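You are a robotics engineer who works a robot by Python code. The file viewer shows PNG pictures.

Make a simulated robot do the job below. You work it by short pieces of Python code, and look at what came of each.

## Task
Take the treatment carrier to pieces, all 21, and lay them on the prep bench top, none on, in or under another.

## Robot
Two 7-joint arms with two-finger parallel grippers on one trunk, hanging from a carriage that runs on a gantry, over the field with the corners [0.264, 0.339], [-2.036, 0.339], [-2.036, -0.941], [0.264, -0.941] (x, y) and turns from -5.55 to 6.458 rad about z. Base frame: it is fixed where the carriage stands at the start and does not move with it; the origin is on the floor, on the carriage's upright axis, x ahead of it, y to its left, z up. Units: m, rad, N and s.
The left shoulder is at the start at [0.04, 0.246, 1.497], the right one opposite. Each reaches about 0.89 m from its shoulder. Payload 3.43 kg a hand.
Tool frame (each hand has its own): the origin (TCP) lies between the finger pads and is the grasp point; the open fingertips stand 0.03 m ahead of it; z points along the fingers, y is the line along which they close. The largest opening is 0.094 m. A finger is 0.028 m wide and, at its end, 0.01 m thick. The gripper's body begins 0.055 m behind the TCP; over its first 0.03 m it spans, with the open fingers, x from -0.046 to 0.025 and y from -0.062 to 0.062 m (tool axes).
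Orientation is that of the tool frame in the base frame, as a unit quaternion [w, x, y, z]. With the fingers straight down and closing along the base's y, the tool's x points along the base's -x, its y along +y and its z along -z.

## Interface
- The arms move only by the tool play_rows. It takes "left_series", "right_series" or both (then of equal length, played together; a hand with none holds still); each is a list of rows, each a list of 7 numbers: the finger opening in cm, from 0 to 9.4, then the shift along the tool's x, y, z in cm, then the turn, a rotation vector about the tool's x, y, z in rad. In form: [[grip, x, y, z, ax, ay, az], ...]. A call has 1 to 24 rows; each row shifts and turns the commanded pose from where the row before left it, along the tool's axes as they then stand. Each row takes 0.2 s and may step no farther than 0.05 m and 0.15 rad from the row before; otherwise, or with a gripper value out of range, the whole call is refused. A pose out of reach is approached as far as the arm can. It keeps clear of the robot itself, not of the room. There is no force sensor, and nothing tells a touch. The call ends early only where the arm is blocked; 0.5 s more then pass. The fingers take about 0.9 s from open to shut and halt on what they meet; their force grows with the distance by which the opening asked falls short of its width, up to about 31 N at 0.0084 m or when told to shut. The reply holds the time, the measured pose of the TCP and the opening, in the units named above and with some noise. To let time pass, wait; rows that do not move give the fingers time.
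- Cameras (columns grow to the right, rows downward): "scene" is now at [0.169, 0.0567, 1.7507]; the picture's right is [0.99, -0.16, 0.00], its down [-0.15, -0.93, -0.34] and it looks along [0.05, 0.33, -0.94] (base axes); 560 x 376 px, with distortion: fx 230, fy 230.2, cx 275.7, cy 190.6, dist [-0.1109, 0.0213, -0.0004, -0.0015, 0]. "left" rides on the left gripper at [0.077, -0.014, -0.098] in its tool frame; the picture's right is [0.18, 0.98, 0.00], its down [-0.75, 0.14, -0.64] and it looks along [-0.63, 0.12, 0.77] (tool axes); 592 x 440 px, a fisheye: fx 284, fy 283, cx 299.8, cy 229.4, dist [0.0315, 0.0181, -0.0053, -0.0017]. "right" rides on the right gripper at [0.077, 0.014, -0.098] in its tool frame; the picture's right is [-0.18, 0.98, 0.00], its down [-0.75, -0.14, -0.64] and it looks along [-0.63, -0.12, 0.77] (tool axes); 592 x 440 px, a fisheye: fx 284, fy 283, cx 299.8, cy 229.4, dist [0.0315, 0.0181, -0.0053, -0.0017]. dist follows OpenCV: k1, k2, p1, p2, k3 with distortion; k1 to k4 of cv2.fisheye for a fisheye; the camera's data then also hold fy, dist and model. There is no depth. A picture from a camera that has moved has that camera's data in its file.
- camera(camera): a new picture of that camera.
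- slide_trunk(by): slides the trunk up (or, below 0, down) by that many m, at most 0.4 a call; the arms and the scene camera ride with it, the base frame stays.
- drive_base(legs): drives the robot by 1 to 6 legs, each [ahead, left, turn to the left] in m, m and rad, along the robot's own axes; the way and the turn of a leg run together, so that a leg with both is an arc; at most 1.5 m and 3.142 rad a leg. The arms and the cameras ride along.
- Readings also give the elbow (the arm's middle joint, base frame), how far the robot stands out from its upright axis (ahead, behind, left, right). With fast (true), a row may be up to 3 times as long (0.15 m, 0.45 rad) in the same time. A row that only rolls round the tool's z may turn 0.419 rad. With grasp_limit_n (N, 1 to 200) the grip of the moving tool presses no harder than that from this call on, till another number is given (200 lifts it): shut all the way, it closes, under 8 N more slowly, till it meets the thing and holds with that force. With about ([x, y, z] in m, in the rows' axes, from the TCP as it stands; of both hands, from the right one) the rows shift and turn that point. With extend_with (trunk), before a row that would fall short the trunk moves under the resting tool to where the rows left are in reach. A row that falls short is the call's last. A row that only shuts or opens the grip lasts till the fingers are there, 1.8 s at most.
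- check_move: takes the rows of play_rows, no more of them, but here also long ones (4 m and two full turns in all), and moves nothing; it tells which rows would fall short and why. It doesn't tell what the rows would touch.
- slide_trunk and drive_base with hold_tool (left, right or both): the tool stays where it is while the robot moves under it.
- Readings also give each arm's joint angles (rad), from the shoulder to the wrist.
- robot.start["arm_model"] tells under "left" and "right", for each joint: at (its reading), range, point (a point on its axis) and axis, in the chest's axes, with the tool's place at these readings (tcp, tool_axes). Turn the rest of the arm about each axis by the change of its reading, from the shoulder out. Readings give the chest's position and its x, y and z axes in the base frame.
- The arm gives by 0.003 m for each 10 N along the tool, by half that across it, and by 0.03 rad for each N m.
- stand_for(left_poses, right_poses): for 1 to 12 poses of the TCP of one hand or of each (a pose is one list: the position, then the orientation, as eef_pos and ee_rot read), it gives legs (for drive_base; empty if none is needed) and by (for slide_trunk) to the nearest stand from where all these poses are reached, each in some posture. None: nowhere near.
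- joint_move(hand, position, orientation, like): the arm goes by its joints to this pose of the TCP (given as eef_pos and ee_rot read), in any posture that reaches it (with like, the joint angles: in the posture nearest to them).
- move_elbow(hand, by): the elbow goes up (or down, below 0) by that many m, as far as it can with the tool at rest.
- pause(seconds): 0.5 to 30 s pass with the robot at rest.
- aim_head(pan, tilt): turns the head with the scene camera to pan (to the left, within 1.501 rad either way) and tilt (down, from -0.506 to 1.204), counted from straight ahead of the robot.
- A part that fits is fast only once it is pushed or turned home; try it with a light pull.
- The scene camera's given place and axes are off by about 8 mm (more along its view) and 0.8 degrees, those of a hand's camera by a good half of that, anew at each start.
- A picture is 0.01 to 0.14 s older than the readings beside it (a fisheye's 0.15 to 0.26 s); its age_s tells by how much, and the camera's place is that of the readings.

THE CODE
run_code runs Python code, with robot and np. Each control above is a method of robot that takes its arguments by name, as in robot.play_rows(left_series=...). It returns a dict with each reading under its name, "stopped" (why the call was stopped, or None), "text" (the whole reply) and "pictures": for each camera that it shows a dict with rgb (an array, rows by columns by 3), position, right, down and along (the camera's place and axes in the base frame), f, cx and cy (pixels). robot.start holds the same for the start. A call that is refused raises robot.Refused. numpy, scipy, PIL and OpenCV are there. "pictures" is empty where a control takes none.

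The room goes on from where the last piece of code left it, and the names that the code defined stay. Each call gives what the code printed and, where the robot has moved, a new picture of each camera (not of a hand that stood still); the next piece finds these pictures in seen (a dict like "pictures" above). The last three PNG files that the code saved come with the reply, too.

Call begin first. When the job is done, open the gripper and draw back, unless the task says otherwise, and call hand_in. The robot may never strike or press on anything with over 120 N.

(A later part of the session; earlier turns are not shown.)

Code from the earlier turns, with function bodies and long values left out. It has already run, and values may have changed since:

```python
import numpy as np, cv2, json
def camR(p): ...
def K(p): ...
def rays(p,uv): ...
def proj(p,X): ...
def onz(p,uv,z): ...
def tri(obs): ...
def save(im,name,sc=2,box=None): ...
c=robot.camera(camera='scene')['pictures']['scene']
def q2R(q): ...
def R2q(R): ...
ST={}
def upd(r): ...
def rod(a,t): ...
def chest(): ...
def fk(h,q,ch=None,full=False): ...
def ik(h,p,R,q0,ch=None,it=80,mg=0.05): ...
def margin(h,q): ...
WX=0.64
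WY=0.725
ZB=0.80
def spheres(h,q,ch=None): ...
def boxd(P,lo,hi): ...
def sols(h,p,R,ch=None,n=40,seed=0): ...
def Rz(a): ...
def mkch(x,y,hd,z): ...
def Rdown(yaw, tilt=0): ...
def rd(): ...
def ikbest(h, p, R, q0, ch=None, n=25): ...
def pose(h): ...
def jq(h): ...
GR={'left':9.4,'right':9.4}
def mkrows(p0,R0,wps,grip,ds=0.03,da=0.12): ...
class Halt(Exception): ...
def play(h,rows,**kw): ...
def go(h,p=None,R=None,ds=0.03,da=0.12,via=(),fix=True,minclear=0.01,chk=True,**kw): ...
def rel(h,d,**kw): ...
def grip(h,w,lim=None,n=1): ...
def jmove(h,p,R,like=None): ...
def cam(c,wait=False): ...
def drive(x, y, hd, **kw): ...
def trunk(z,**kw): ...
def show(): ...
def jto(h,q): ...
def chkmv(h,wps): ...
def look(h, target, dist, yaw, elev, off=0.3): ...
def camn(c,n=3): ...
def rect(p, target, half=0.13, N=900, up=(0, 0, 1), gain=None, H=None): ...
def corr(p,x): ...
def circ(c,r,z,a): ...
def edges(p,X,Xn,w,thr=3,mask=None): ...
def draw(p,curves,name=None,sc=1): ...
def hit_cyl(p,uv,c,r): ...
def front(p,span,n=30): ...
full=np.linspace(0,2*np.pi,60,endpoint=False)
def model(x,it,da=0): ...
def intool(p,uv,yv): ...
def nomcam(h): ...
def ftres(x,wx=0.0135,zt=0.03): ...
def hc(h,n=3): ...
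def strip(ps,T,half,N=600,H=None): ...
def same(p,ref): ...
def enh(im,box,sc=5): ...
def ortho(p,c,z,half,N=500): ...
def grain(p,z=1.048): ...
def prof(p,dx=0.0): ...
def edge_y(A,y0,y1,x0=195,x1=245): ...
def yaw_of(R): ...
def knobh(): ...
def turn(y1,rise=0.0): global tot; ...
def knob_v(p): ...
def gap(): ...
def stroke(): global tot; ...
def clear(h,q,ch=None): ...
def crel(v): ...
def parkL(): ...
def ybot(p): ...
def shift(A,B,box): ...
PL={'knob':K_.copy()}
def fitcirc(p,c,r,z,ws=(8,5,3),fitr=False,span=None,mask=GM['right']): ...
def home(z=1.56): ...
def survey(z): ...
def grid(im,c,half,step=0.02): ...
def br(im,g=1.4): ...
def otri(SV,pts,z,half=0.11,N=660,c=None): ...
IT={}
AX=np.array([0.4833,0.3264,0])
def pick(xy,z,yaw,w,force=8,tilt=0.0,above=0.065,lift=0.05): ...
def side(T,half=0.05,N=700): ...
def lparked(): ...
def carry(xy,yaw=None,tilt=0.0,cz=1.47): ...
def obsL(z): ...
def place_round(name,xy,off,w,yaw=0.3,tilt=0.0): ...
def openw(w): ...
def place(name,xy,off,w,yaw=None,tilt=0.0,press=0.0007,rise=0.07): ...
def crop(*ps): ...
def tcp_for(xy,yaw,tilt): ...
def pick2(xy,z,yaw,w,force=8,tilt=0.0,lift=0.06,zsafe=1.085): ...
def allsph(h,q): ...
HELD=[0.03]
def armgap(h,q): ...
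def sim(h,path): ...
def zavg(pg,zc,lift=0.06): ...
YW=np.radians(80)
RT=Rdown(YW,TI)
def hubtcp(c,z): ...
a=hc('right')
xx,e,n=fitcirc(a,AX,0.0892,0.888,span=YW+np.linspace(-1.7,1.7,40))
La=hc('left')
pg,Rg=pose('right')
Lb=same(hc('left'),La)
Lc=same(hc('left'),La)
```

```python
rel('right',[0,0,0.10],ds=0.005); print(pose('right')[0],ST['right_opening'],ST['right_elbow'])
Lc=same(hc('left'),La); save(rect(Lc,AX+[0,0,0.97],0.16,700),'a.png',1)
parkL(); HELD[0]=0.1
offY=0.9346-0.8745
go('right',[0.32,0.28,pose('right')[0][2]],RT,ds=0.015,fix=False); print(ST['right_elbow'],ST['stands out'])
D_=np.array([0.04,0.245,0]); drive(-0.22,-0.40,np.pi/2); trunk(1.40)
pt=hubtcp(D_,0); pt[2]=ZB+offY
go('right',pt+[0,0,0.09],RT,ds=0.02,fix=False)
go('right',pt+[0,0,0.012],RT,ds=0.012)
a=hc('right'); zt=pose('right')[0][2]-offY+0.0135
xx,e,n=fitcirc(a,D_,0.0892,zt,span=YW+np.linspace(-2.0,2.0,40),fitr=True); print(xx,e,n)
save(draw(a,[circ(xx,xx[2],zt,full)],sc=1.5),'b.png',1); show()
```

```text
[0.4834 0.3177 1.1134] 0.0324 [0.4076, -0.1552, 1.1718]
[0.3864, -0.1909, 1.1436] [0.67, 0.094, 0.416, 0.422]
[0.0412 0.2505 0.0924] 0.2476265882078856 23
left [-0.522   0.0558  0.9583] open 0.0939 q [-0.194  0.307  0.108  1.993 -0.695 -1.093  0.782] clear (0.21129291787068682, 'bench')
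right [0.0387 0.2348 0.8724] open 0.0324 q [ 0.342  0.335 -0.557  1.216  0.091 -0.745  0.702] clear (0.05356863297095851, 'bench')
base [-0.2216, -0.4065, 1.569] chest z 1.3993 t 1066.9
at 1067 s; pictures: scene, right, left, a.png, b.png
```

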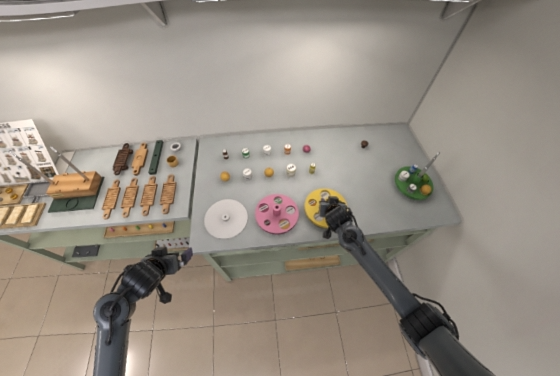

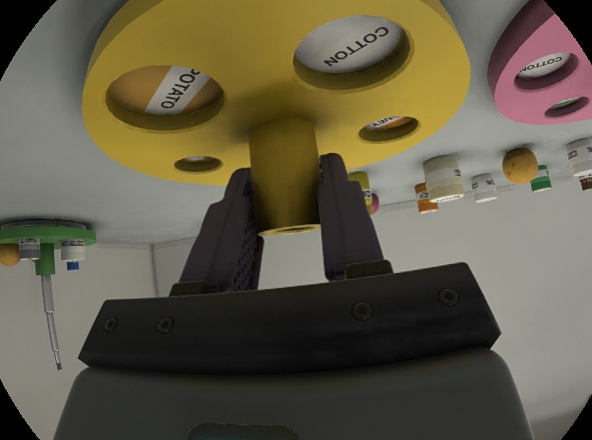

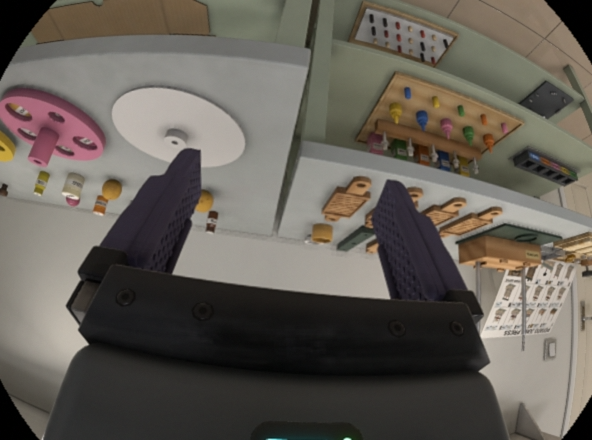

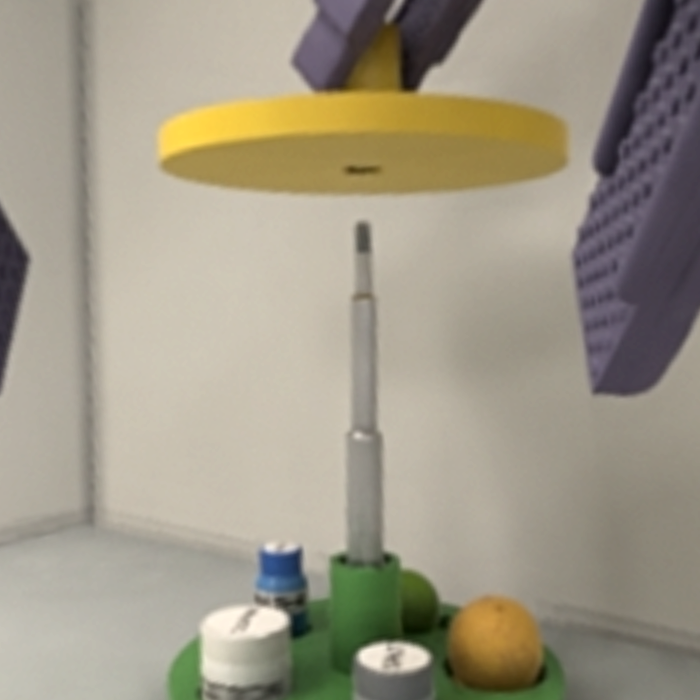

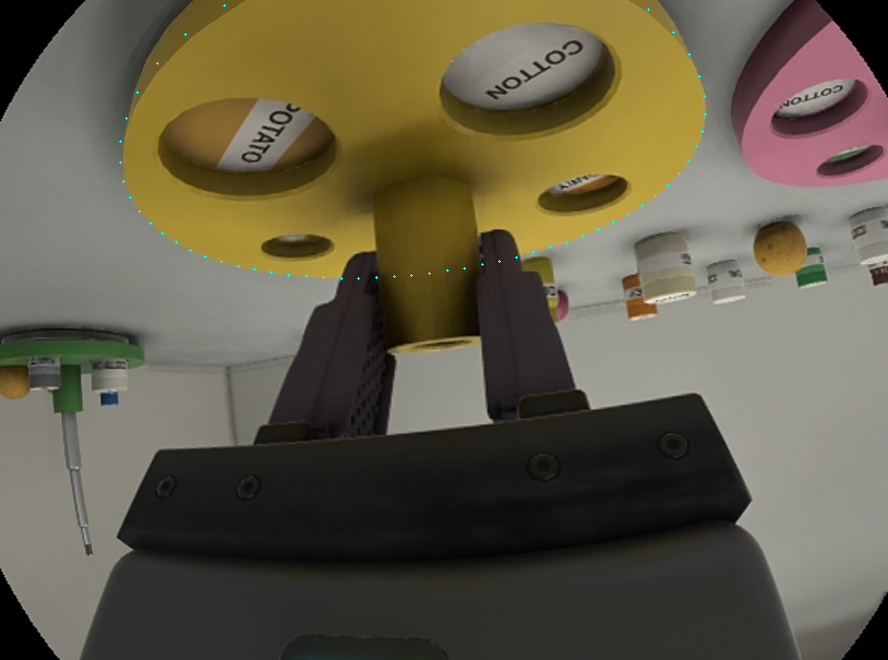

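```python
rel('right',[0,0,-0.013],ds=0.002); rd(); print(pose('right')[0],pt)
grip('right',3.8); rd(); rd(); openw(5.6); rd(); HELD[0]=0.03; PL['yellow']=D_.copy()
rel('right',-0.05*RT[:,2]+[0,0,0.02],ds=0.01); rel('right',[0,0,0.06],ds=0.02)
a=hc('right'); print(fitcirc(a,D_,0.0892,0.8135,fitr=True))
trunk(1.50)
home(1.57); show(); print(ST['right_elbow'],ST['stands out'])
```

```text
[0.0382 0.2351 0.8614] [0.0382 0.2346 0.8601]
(array([0.0403, 0.245 , 0.0889]), 0.1922575923937845, 37)
left [-0.186   0.2731  1.1304] open 0.0939 q [-0.192  0.307  0.106  1.993 -0.693 -1.093  0.782] clear (0.32477535276779756, 'shelf')
right [0.2845 0.3134 1.1001] open 0.0565 q [ 0.237 -0.099 -0.012  1.524 -0.478 -1.782  0.504] clear (0.19570616451510364, 'carrier')
base [0.1152, -0.1855, 1.567] chest z 1.5705 t 1085.2
[0.329, -0.0349, 1.2514] [0.553, 0.094, 0.416, 0.309]
at 1085 s; pictures: scene, right, left
```

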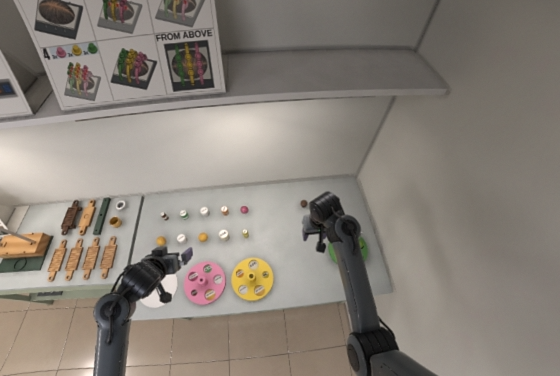

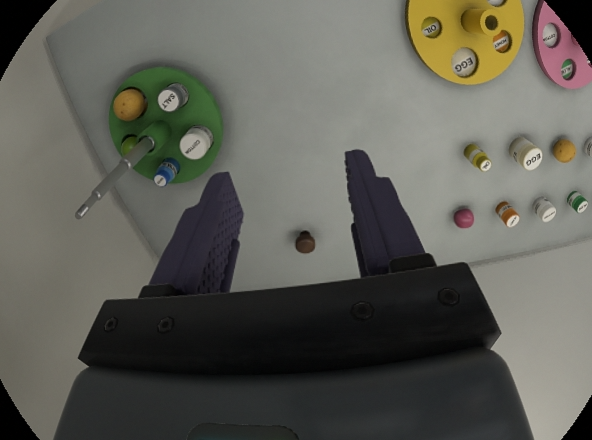

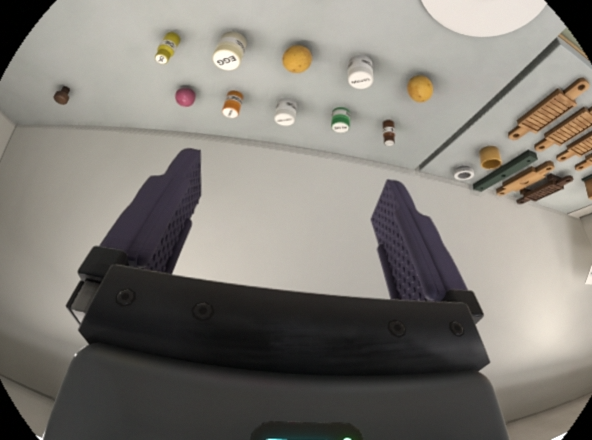

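```python
grip('right',9.4)
go('right',AX+[-0.05,0,1.10],Rdown(np.pi/2),fix=False)
SV=survey(1.07)
ims=[grid(br(ortho(p,AX,0.845,0.11,660)),AX,0.11) for p in SV]
save(np.vstack([np.hstack(ims[:2]),np.hstack(ims[2:])]),'a.png',1)
for p in SV: print(fitcirc(p,AX,0.0892,0.8257,fitr=True))
go('right',[0.40,0.30,1.09],Rdown(np.pi/2),fix=False)
```

```text
(array([0.4825, 0.326 , 0.0895]), 0.15176983615775025, 55)
(array([0.4822, 0.3265, 0.09  ]), 0.1715307425183902, 51)
(array([0.4825, 0.3266, 0.0898]), 0.13285378811636805, 57)
(array([0.4834, 0.3271, 0.0898]), 0.2194038306036686, 58)
at 1105 s; pictures: scene, right, a.png
```

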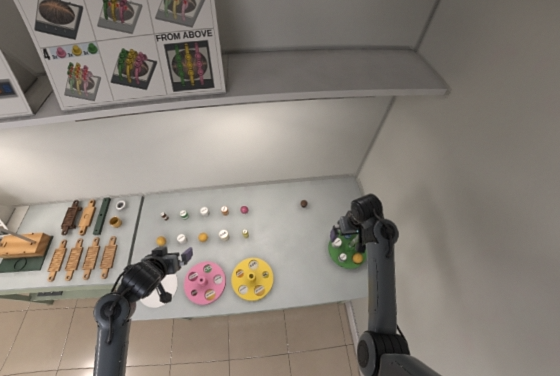

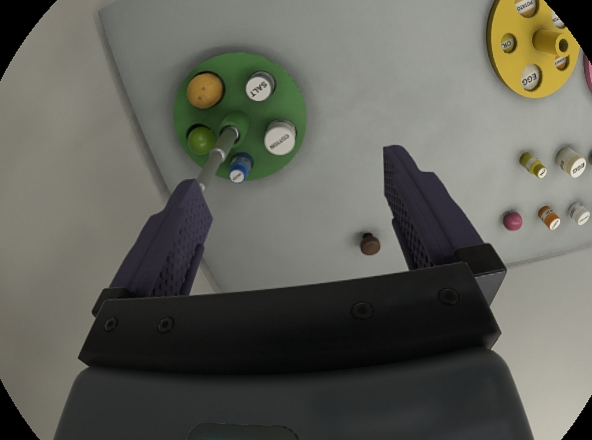

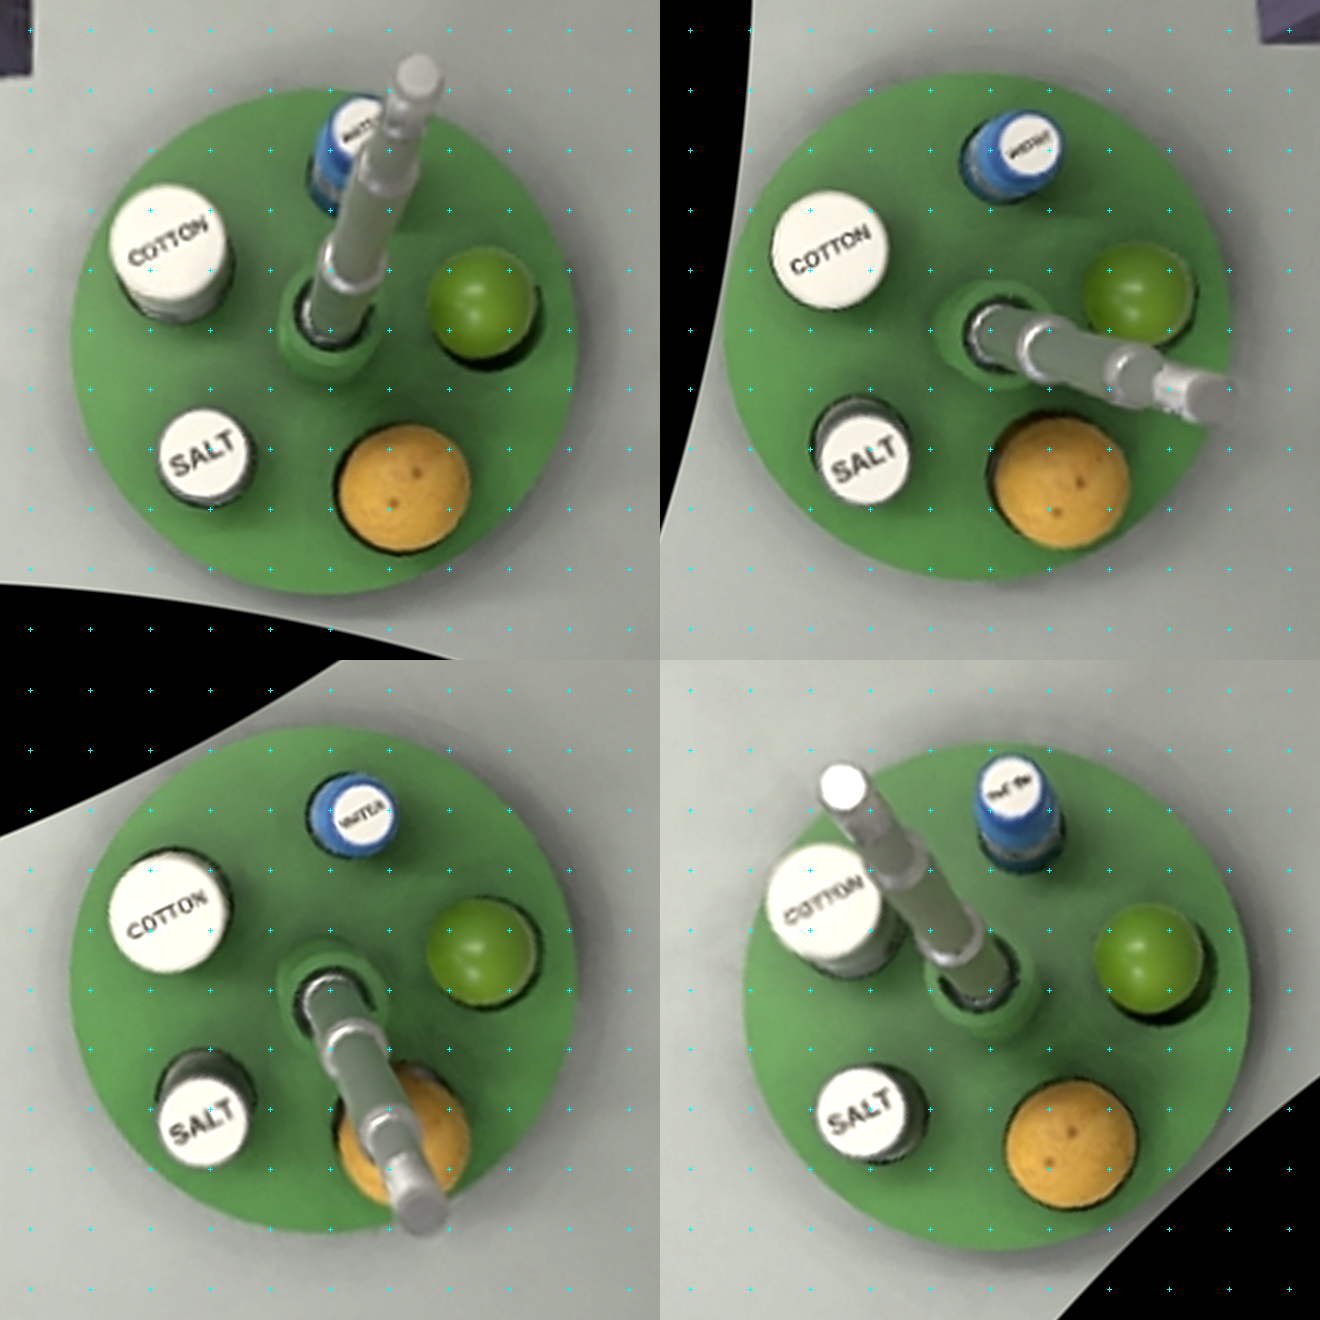

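```python
for nm,pts in dict(water=[None,(1029,143),(362,814),(1009,787)],lime=[(481,302),(1137,293),(481,951),(1149,958)],cottonG=[(168,240),(830,250),(167,912),(824,901)],
   salt=[(203,454),(865,460),(203,1121),(861,1112)],potatoG=[(404,487),(1062,482),(403,1141),(1070,1143)]).items():
    print(nm,end=' '); IT[nm]=otri(SV,pts,0.845)
AX=np.array([0.4827,0.3265,0]); FG=0.8177
HB=[([-0.025,-0.062,-0.105],[0.025,0.062,-0.05]),([-0.046,-0.04,-0.105],[0,0.04,-0.06]),([-0.036,-0.04,-0.24],[0.036,0.04,-0.105]),([0.03,-0.01,-0.145],[0.11,0.035,-0.095])]
ZS=np.arange(0.81,1.032,0.005); RS=np.where(ZS<0.876,0.017,np.where(ZS<0.938,0.009,0.006))
def postgap(p,R):
    P=(np.c_[np.full(len(ZS),AX[0]),np.full(len(ZS),AX[1]),ZS]-p)@R
    return float(min((boxd(P,lo,hi)-RS).min() for lo,hi in HB))
def clear(h,q,ch=None):
    S=spheres(h,q,ch);P=S[:,:3];rr=S[:,3]
    d={'wx':(WX-P[:,0]-rr).min(),'wy':(WY-P[:,1]-rr).min(),'shelf':(boxd(P,[-1.5,0.5,1.46],[0.7,0.8,1.9])-rr).min(),'bench':(boxd(P,[-1.7,0.11,0],[0.7,0.8,ZB])-rr).min()}
    dr=np.maximum(0,np.linalg.norm(P[:11,:2]-AX[:2],axis=1)-0.006); d['post-arm']=(np.hypot(dr,np.maximum(0,P[:11,2]-1.032))-rr[:11]).min()
    d['post-hand']=postgap(*fk(h,q,ch))
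    k=min(d,key=d.get); return float(d[k]),k
TG=0.2
def polar(th,r,z): return AX+[r*np.cos(th),r*np.sin(th),z],Rdown(th-np.pi,TG)
def arc(t0,t1,r,z,st=0.25):
    n=max(1,int(np.ceil(abs(t1-t0)/st))); return [polar(t,r,z) for t in np.linspace(t0,t1,n+1)]
def thof(X): return float(np.arctan2(X[1]-AX[1],X[0]-AX[0])%(2*np.pi))
def homeG():
    go('right',crel([0.50,-0.17,-0.48]),Rdown(0.8,TG),fix=False)
    drive(0.10,-0.19,np.pi/2)
def enter(X,w):
    GR['right']=w; th=thof(X); W=arc(3.5,th,0.10,0.94)
    go('right',*W[-1],via=[polar(3.5,0.16,0.97)]+W[:-1],fix=False)
    return th
def leave():
    th=thof(pose('right')[0]); W=arc(th,3.5,0.10,0.94)
    go('right',*polar(3.5,0.18,0.975),via=W,ds=0.02,fix=False)
go('right',[0.28,0.30,1.09],Rdown(0.8,TG),fix=False); trunk(1.47)
th=enter(IT['salt'],5.0)
q=tcp_for(IT['salt'],th-np.pi,TG)
pg,Rg,a=pick(q,0.8612,th-np.pi,5.0,8,TG,above=0.06,lift=0.07); zg=zavg(pg,0.8612,0.07); b=cam('right'); show()
save(crop(a,b),'a.png',1.5)
```

```text
water [0.4916 0.3851 0.8692] r 0.0592 th 82.0 [0.3 0.4 0.4]
lime [0.5366 0.3383 0.8337] r 0.0546 th 12.6 [0.2 0.3 0.4 0.8]
cottonG [0.4303 0.3532 0.855 ] r 0.0594 th 153.2 [0.2 0.6 0.3 0.6]
salt [0.4416 0.2846 0.8519] r 0.0590 th 225.0 [0.2 0.5 0.1 0.8]
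potatoG [0.5092 0.2743 0.8387] r 0.0582 th 296.5 [0.3 0.2 0.5 1.1]
gripped at [0.4382 0.2831 0.8612] width 0.0311 now 0.0311 [0.4395 0.2805 0.932 ]
left [-0.1856  0.2723  1.0287] open 0.0939 q [-0.192  0.305  0.108  1.995 -0.696 -1.094  0.782] clear (0.2326106101603406, 'bench')
right [0.4395 0.2805 0.932 ] open 0.0311 q [ 0.031  0.162  0.03   1.58  -0.255 -1.464  1.011] clear (0.02411531685580017, 'post-hand')
base [0.1152, -0.1855, 1.567] chest z 1.4692 t 1121.8
at 1122 s; pictures: scene, right, left, a.png
```

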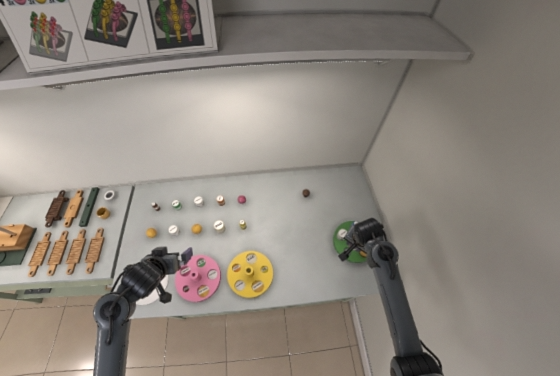

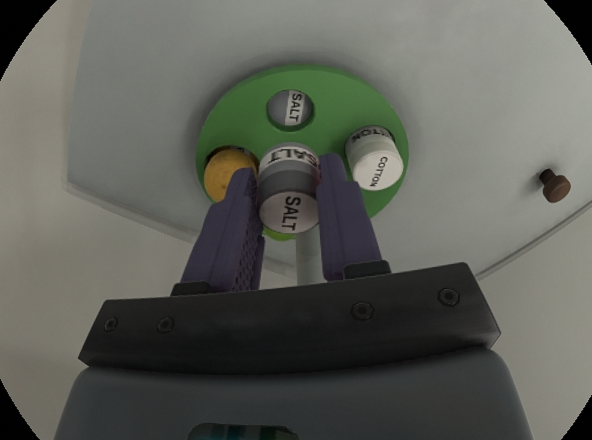

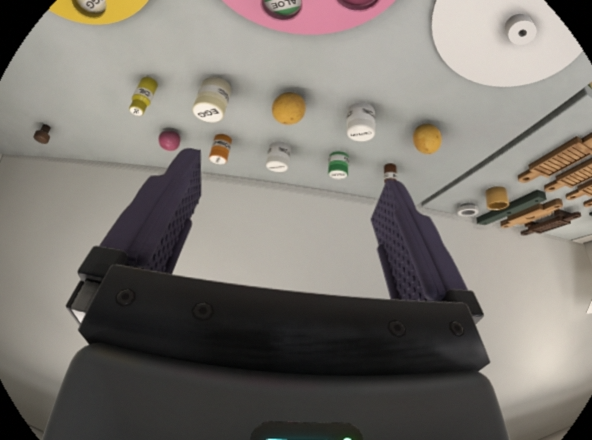

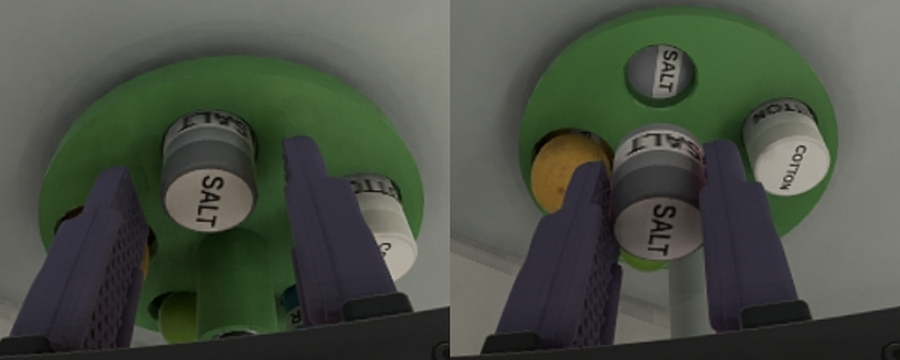

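```python
leave(); a1=place('salt',(0.12,0.58),zg-FG,5.0,tilt=TG)
homeG(); th=enter(IT['potatoG'],5.9); print(ST['right_elbow'],ST['stands out'],ST['robot x, y, heading'])
q=tcp_for(IT['potatoG'],th-np.pi,TG)
pg,Rg,a=pick(q,0.8608,th-np.pi,5.9,10,TG,above=0.06,lift=0.07); zg=zavg(pg,0.8608,0.07); b=cam('right'); show()
assert 0.037<ST['right_opening']<0.048
leave(); a2=place('potatoG',(0.12,0.45),zg-FG,5.9,tilt=TG)
save(crop(a1,a,b,a2),'a.png',1.5)
```

```text
salt down at [0.1188 0.5797 0.8446] want z 0.8438 open 0.0311 0.0311
[0.3647, -0.0685, 1.1393] [0.488, 0.094, 0.416, 0.524] [0.0979, -0.1865, 1.57]
gripped at [0.5129 0.271  0.8597] width 0.0423 now 0.0423 [0.5118 0.2707 0.9299]
left [-0.2059  0.2747  1.0295] open 0.0939 q [-0.192  0.307  0.108  1.993 -0.695 -1.094  0.782] clear (0.23309352826783183, 'bench')
right [0.5118 0.2707 0.9299] open 0.0423 q [ 0.171  0.084  0.634  1.389 -1.028 -1.408 -0.08 ] clear (0.023824725488421038, 'post-hand')
base [0.0979, -0.1865, 1.57] chest z 1.4702 t 1162.2
Traceback (most recent call last):
  File "code68", line 7, in <module>
    leave(); a2=place('potatoG',(0.12,0.45),zg-FG,5.9,tilt=TG)
    ~~~~~^^
  File "code67", line 31, in leave
    go('right',*polar(3.5,0.18,0.975),via=W,ds=0.02,fix=False)
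    ~~^^^^^^^^^^^^^^^^^^^^^^^^^^^^^^^^^^^^^^^^^^^^^^^^^^^^^^^^
  File "code7", line 34, in go
    if not ok or w[0]<minclear: raise Halt(f'plan: reach {ok} clear {w} margin {mm}')
                                ^^^^^^^^^^^^^^^^^^^^^^^^^^^^^^^^^^^^^^^^^^^^^^^^^^^^^
Halt: plan: reach True clear (0.005724696281934671, 'wx') margin 0.2791454863796843
at 1162 s; pictures: scene, right, left
```

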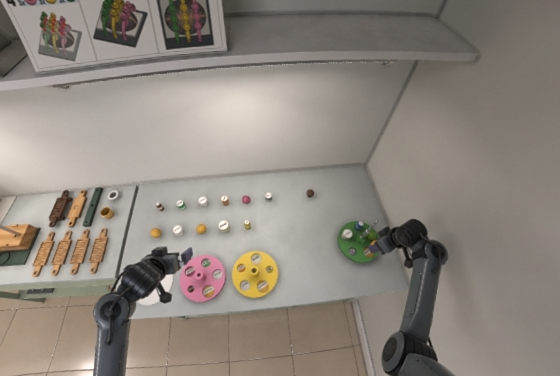

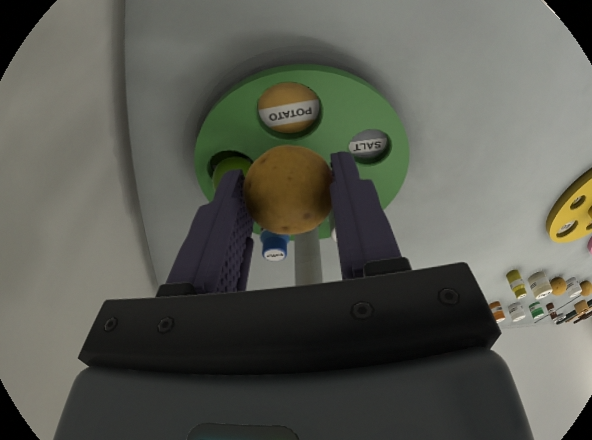

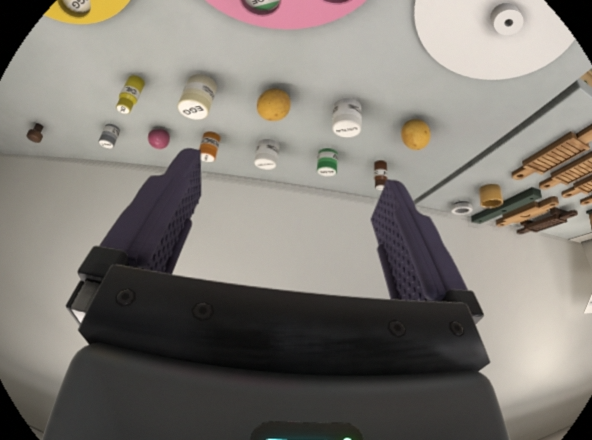

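```python
def leave():
    th=thof(pose('right')[0]); t0=th-0.3 if th>4.6 else th
    W=arc(t0,3.5,0.09,0.94)
    go('right',*polar(3.5,0.18,0.975),via=W,ds=0.02,fix=False)
leave(); a2=place('potatoG',(0.12,0.45),zg-FG,5.9,tilt=TG)
save(crop(a1,a,b,a2),'a.png',1.5)
```

```text
potatoG down at [0.1199 0.4476 0.8444] want z 0.8424 open 0.0423 0.0423
at 1183 s; pictures: scene, right, left, a.png
```

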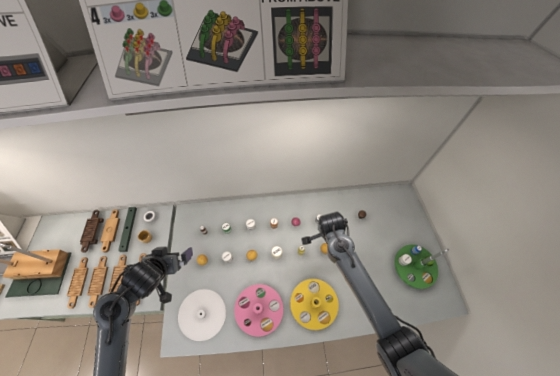

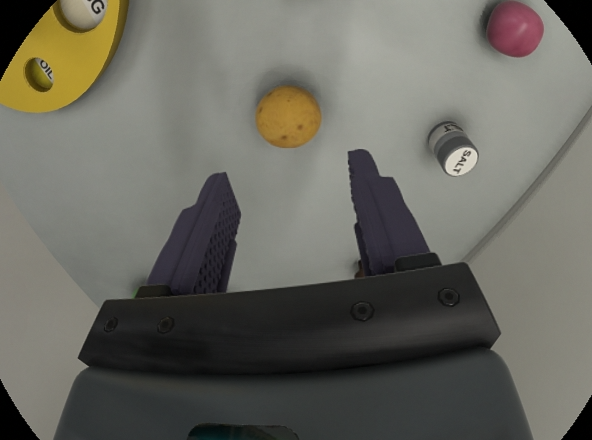

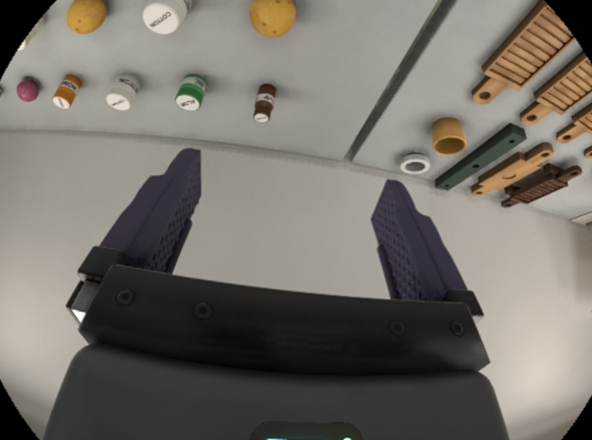

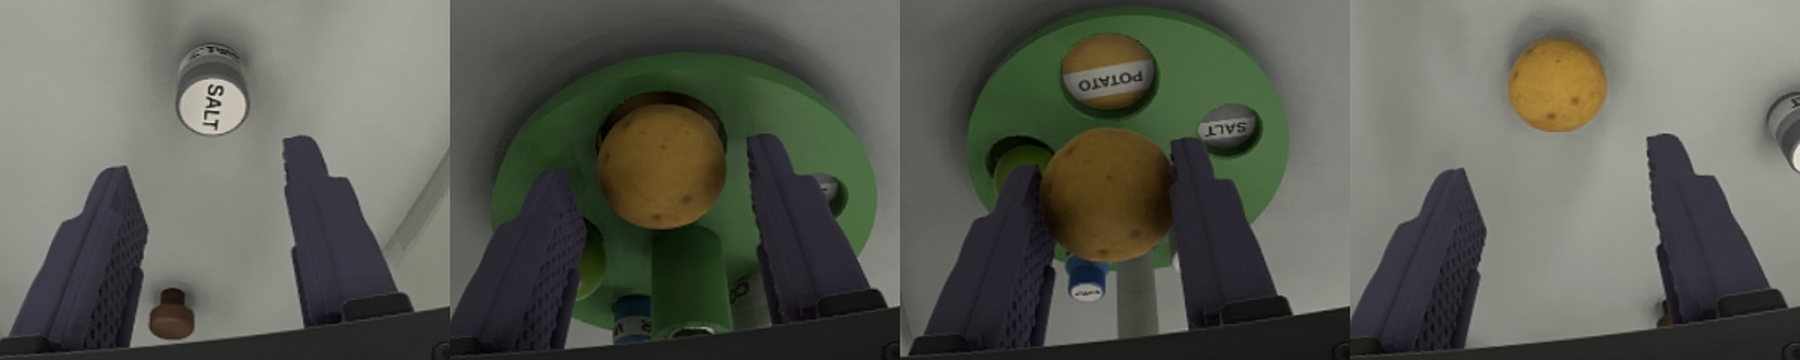

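```python
homeG(); th=enter(IT['cottonG'],5.4)
q=tcp_for(IT['cottonG'],th-np.pi,TG); R=Rdown(th-np.pi,TG); p=np.array([q[0],q[1],0.8612])
go('right',p+[0,0,0.06],R); go('right',p+[0,0,0.012],R,ds=0.015); go('right',p,R,ds=0.006,fix=False)
grip('right',0,lim=10); play('right',[[0,0,0,0,0,0,0]]*2); pg,Rg=pose('right'); print(pg,p,ST['right_opening'])
rel('right',[0,0,0.0015]); a=hc('right')
def spin(d):
    p0,R0=pose('right'); n=int(np.ceil(abs(d)/0.06))
    W=[(AX+Rz(t)@(p0-AX),Rz(t)@R0) for t in np.linspace(0,d,n+1)[1:]]
    go('right',*W[-1],via=W[:-1],fix=False); p1=pose('right')[0]
    print('th',np.degrees(thof(p1)).round(1),'r',np.linalg.norm((p1-AX)[:2]).round(4),'z',p1[2],ST['right_opening'])
print('r',np.linalg.norm((pose('right')[0]-AX)[:2]))
spin(np.radians(30)); b=hc('right'); print(fitcirc(b,AX,0.0895,0.8257))
save(crop(a,b),'a.png',2.5)
```

```text
[0.4263 0.3567 0.8617] [0.4273 0.3547 0.8612] 0.0373
r 0.06257060012497884
th 181.9 r 0.0639 z 0.8637 0.0373
(array([0.4834, 0.3259, 0.0895]), 0.16436684259690496, 11)
at 1203 s; pictures: scene, right, left, a.png
```

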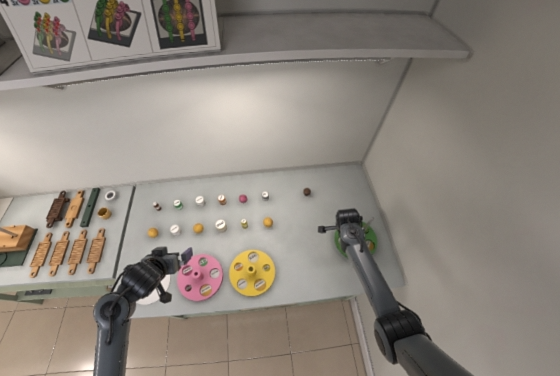

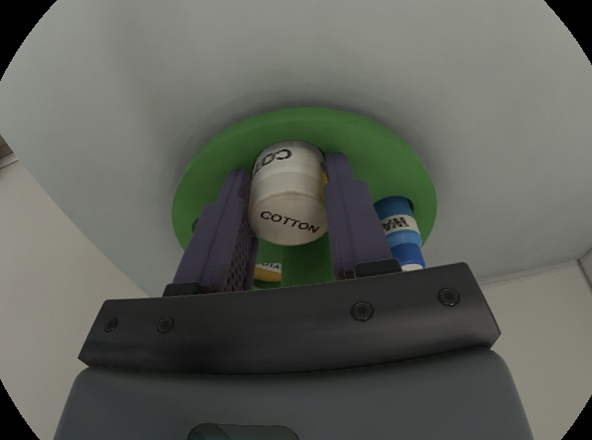

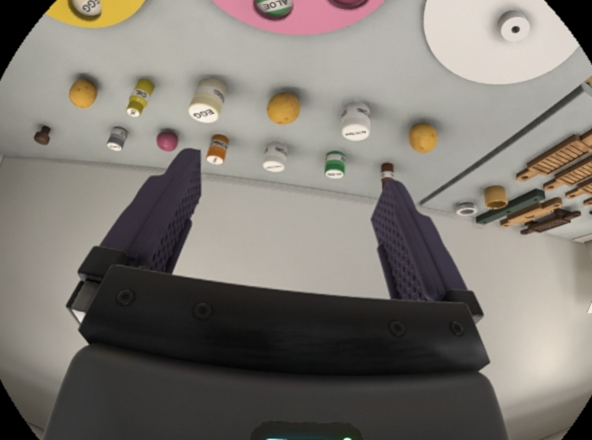

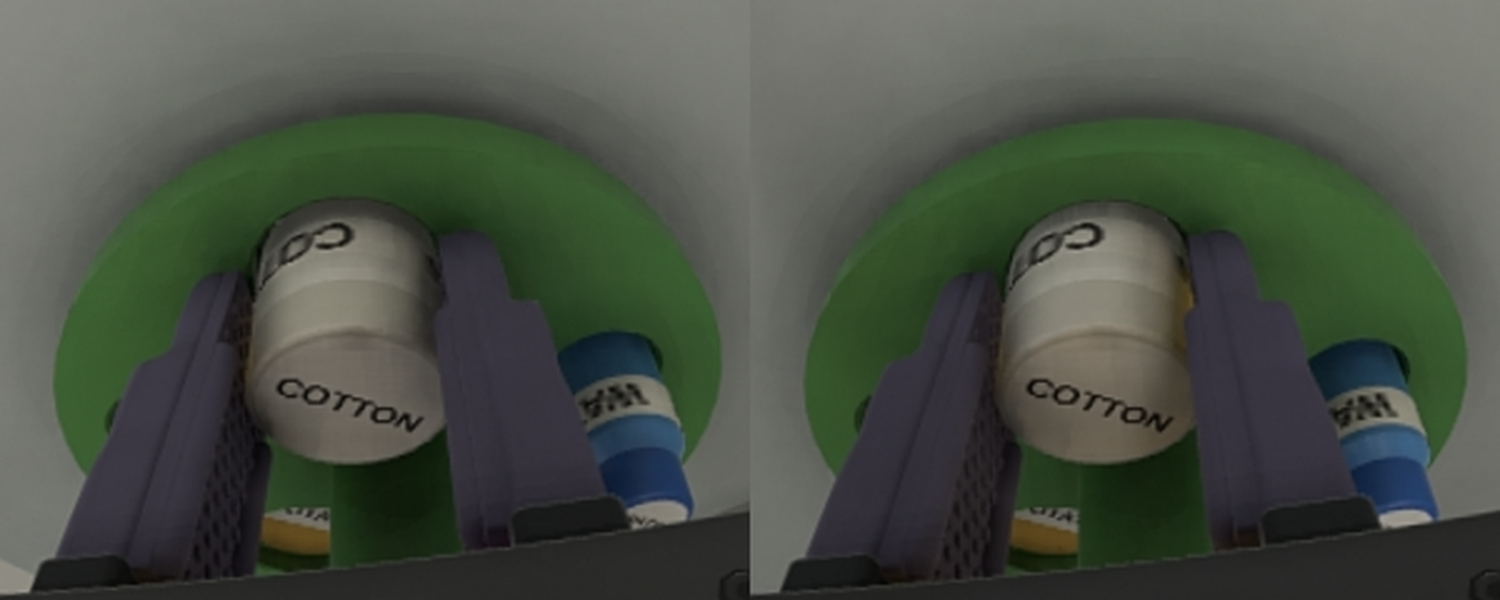

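```python
spin(np.radians(57)); a=hc('right',1)
spin(np.radians(57)); b=hc('right',1)
rel('right',[0,0,0.015],ds=0.004); rel('right',[0,0,0.0535],ds=0.012); zg=float(np.mean([pg[2],0.8612,pose('right')[0][2]-0.07])); print(zg,pose('right')[0])
c=hc('right'); leave()
save(crop(a,b,c),'a.png',2); show()
```

```text
th 240.3 r 0.0628 z 0.8634 0.0373
Traceback (most recent call last):
  File "code71", line 3, in <module>
    spin(np.radians(57)); b=hc('right',1)
    ~~~~^^^^^^^^^^^^^^^^
  File "code70", line 10, in spin
    go('right',*W[-1],via=W[:-1],fix=False); p1=pose('right')[0]
    ~~^^^^^^^^^^^^^^^^^^^^^^^^^^^^^^^^^^^^^
  File "code7", line 34, in go
    if not ok or w[0]<minclear: raise Halt(f'plan: reach {ok} clear {w} margin {mm}')
                                ^^^^^^^^^^^^^^^^^^^^^^^^^^^^^^^^^^^^^^^^^^^^^^^^^^^^^
Halt: plan: reach True clear (0.006145422905582565, 'wx') margin 0.5228596321231297
at 1207 s; pictures: scene, right
```

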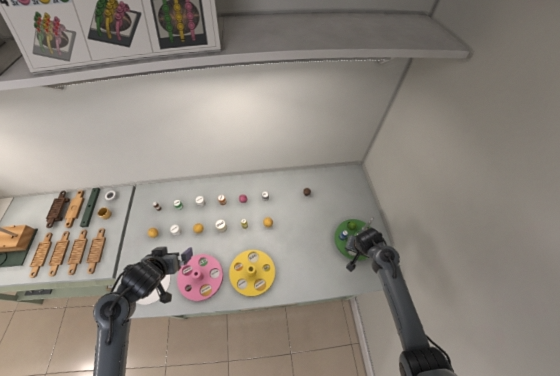

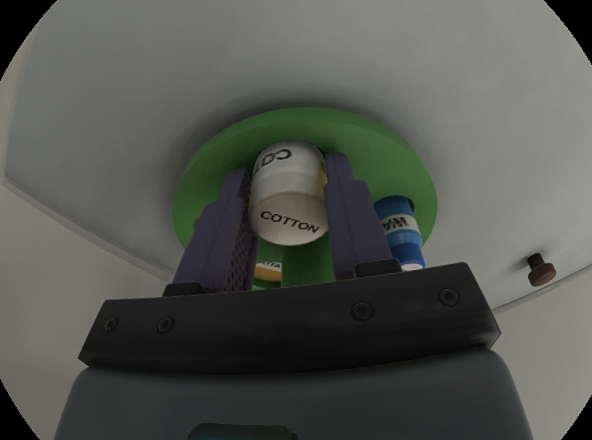

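```python
rel('right',[0,0,0.015],ds=0.004); rel('right',[0,0,0.0535],ds=0.012); zg=float(np.mean([pg[2],0.8612,pose('right')[0][2]-0.07])); print(zg,pose('right')[0])
c=hc('right'); leave()
a2=place('cottonG',(0.22,0.45),zg-FG,5.4,tilt=TG)
homeG(); GR['right']=9.4
S2=[]
for t_ in(3.6,2.9,2.3):
    go('right',*polar(t_,0.075,0.965),via=[polar(3.5,0.16,0.975)] if t_==3.6 else [],fix=False); S2.append(hc('right'))
go('right',*polar(3.0,0.11,0.965),via=[polar(2.6,0.09,0.965)],fix=False)
ims=[grid(br(ortho(p,AX,0.845,0.11,660)),AX,0.11) for p in S2+S2[:1]]
save(np.vstack([np.hstack(ims[:2]),np.hstack(ims[2:])]),'a.png',1); save(crop(c,a2),'b.png',1.5)
for p in S2: print(fitcirc(p,AX,0.0895,0.8257))
```

```text
0.8615333333333334 [0.4502 0.2713 0.9317]
cottonG down at [0.2228 0.4469 0.8463] want z 0.8438 open 0.0373 0.0373
(array([0.4816, 0.3264, 0.0895]), 0.41806333974969384, 48)
(array([0.4823, 0.327 , 0.0895]), 0.3739515554178784, 46)
(array([0.4843, 0.3264, 0.0895]), 0.15150489203037845, 45)
at 1243 s; pictures: scene, right, left, a.png, b.png
```

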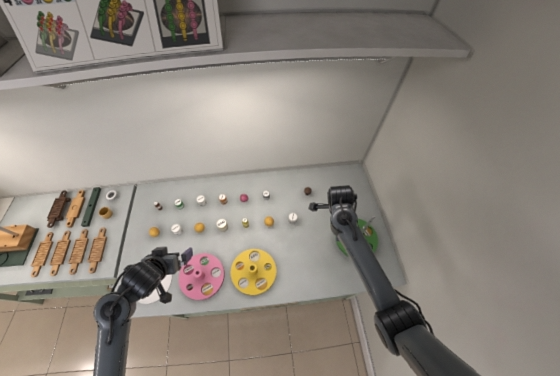

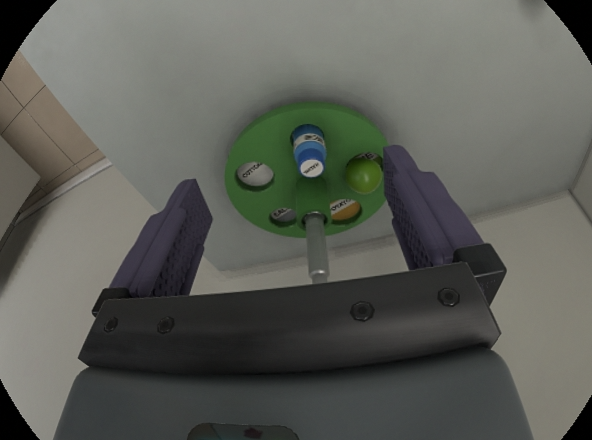

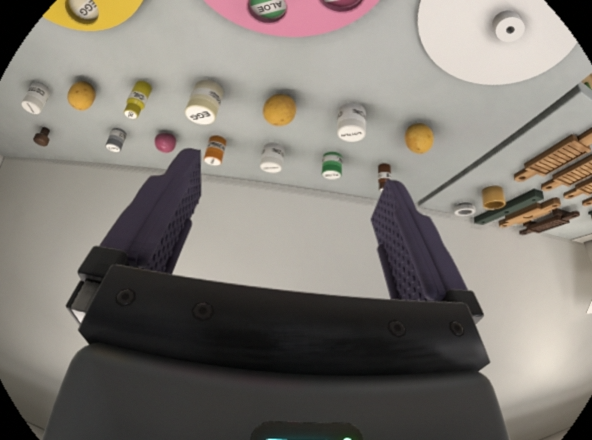

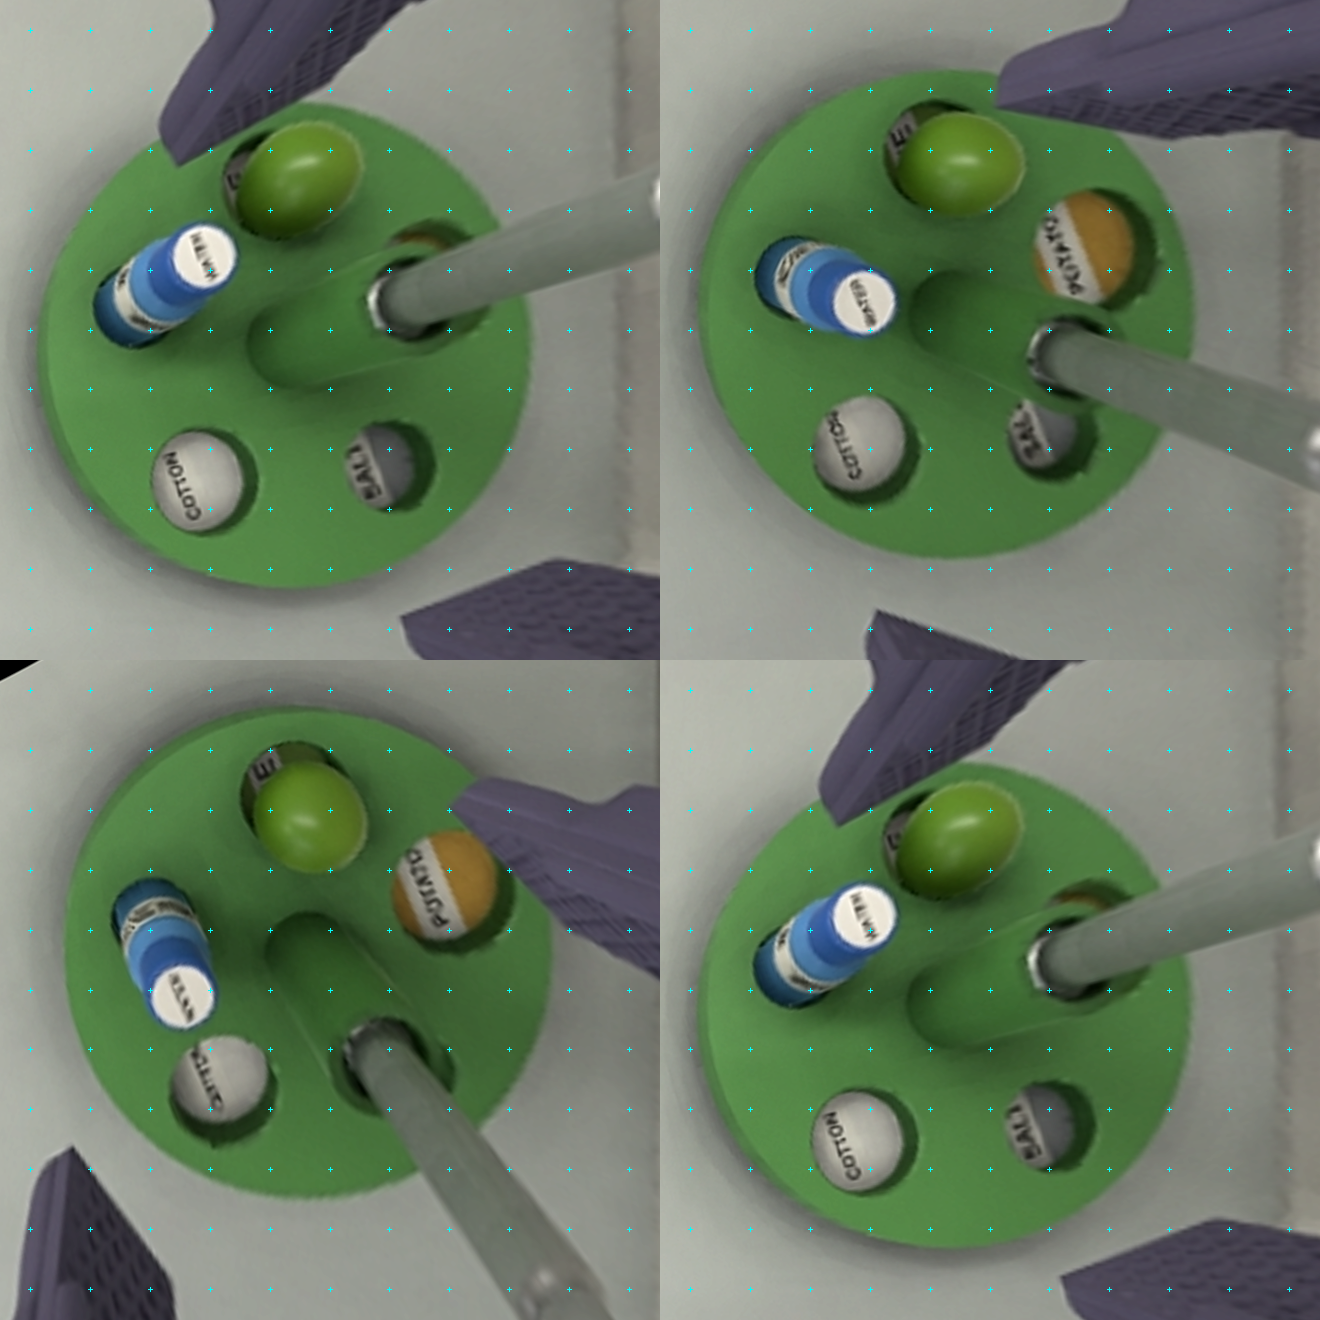

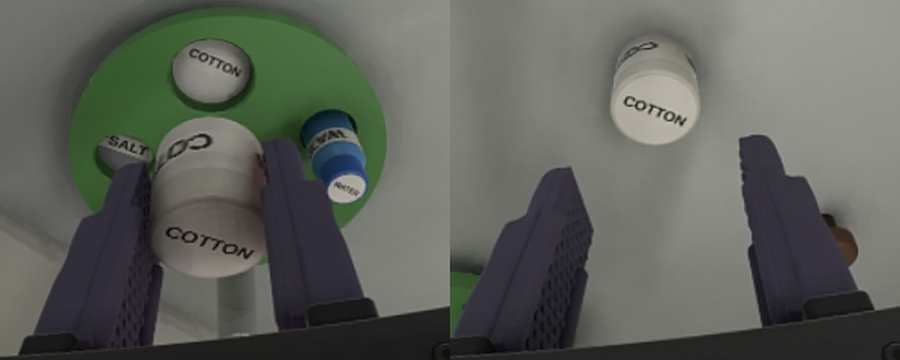

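```python
Wt=otri(S2,[(205,256),(864,303),(182,997)],0.845); Lm=otri(S2,[(298,180),(962,164),(310,816)],0.845)
GR['right']=4.6; th=thof(Wt)
q=tcp_for(Wt,th-np.pi,TG); R=Rdown(th-np.pi,TG); p=np.array([q[0],q[1],0.8612])
go('right',p+[0,0,0.07],R); go('right',p+[0,0,0.012],R,ds=0.015); a=hc('right',1); go('right',p,R,ds=0.006,fix=False)
grip('right',0,lim=10); play('right',[[0,0,0,0,0,0,0]]*2); pg,Rg=pose('right'); print(pg,p,ST['right_opening'])
assert 0.02<ST['right_opening']<0.032
rel('right',[0,0,0.0015]); b=hc('right',1)
spin(np.radians(75)); c=hc('right',1)
rel('right',[0,0,0.015],ds=0.004); rel('right',[0,0,0.0535],ds=0.012); zg=float(np.mean([pg[2],0.8612,pose('right')[0][2]-0.07])); print(zg,pose('right')[0])
d=hc('right',1); leave()
save(crop(a,b,c,d),'a.png',1.5)
```

```text
[0.4273 0.3409 0.8695] r 0.0572 th 165.4 [0.3 0.2 0.5]
[0.4797 0.3815 0.836 ] r 0.0551 th 93.1 [0.8 0.4 0.7]
[0.4228 0.342  0.8616] [0.424  0.3418 0.8612] 0.0262
th 241.3 r 0.0611 z 0.8615 0.0262
0.8614333333333333 [0.4553 0.2733 0.9315]
at 1264 s; pictures: scene, right, a.png
```

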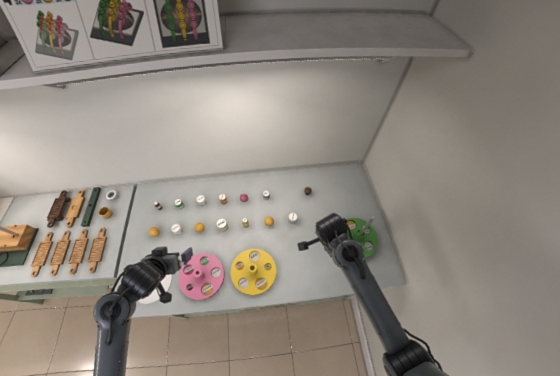

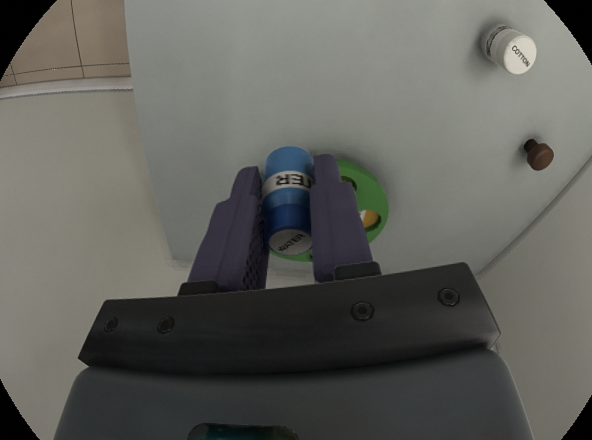

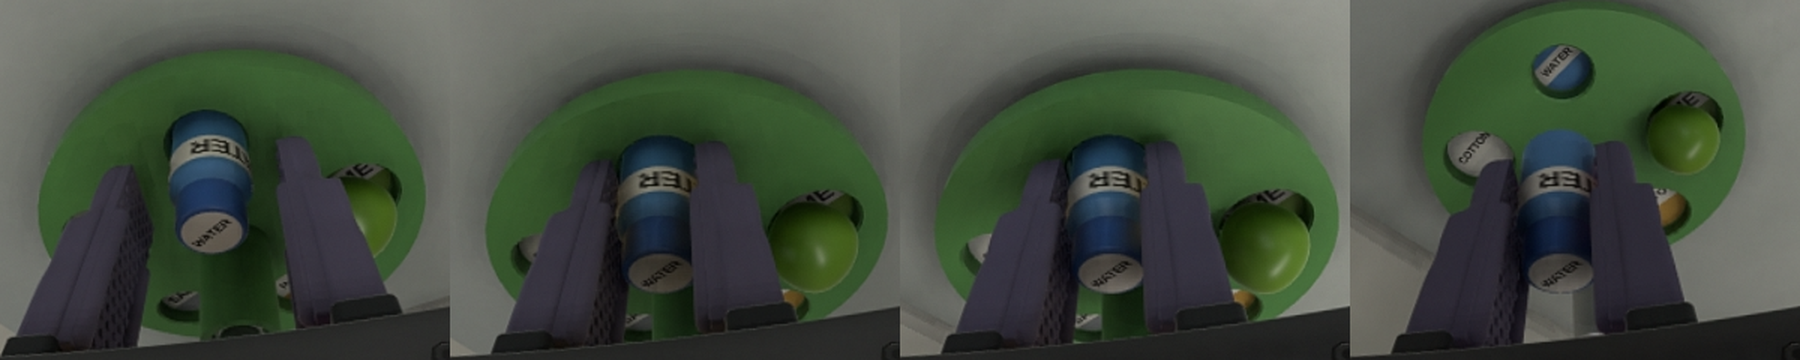

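```python
a2=place('water',(0.32,0.45),zg-FG,4.6,tilt=TG)
homeG(); GR['right']=9.4
S2=[]
for t_ in(3.7,2.95,2.3):
    go('right',*polar(t_,0.07,0.955),via=[polar(3.5,0.16,0.975)] if t_==3.7 else [],fix=False); S2.append(hc('right'))
go('right',*polar(3.0,0.09,0.955),via=[polar(2.6,0.08,0.955)],fix=False)
ims=[grid(br(ortho(p,AX,0.835,0.11,660)),AX,0.11) for p in S2+S2[:1]]
save(np.vstack([np.hstack(ims[:2]),np.hstack(ims[2:])]),'a.png',1); save(crop(a2),'b.png',1.5)
```

```text
water down at [0.3208 0.4465 0.8452] want z 0.8437 open 0.0262 0.0262
at 1295 s; pictures: scene, right, a.png, b.png
```

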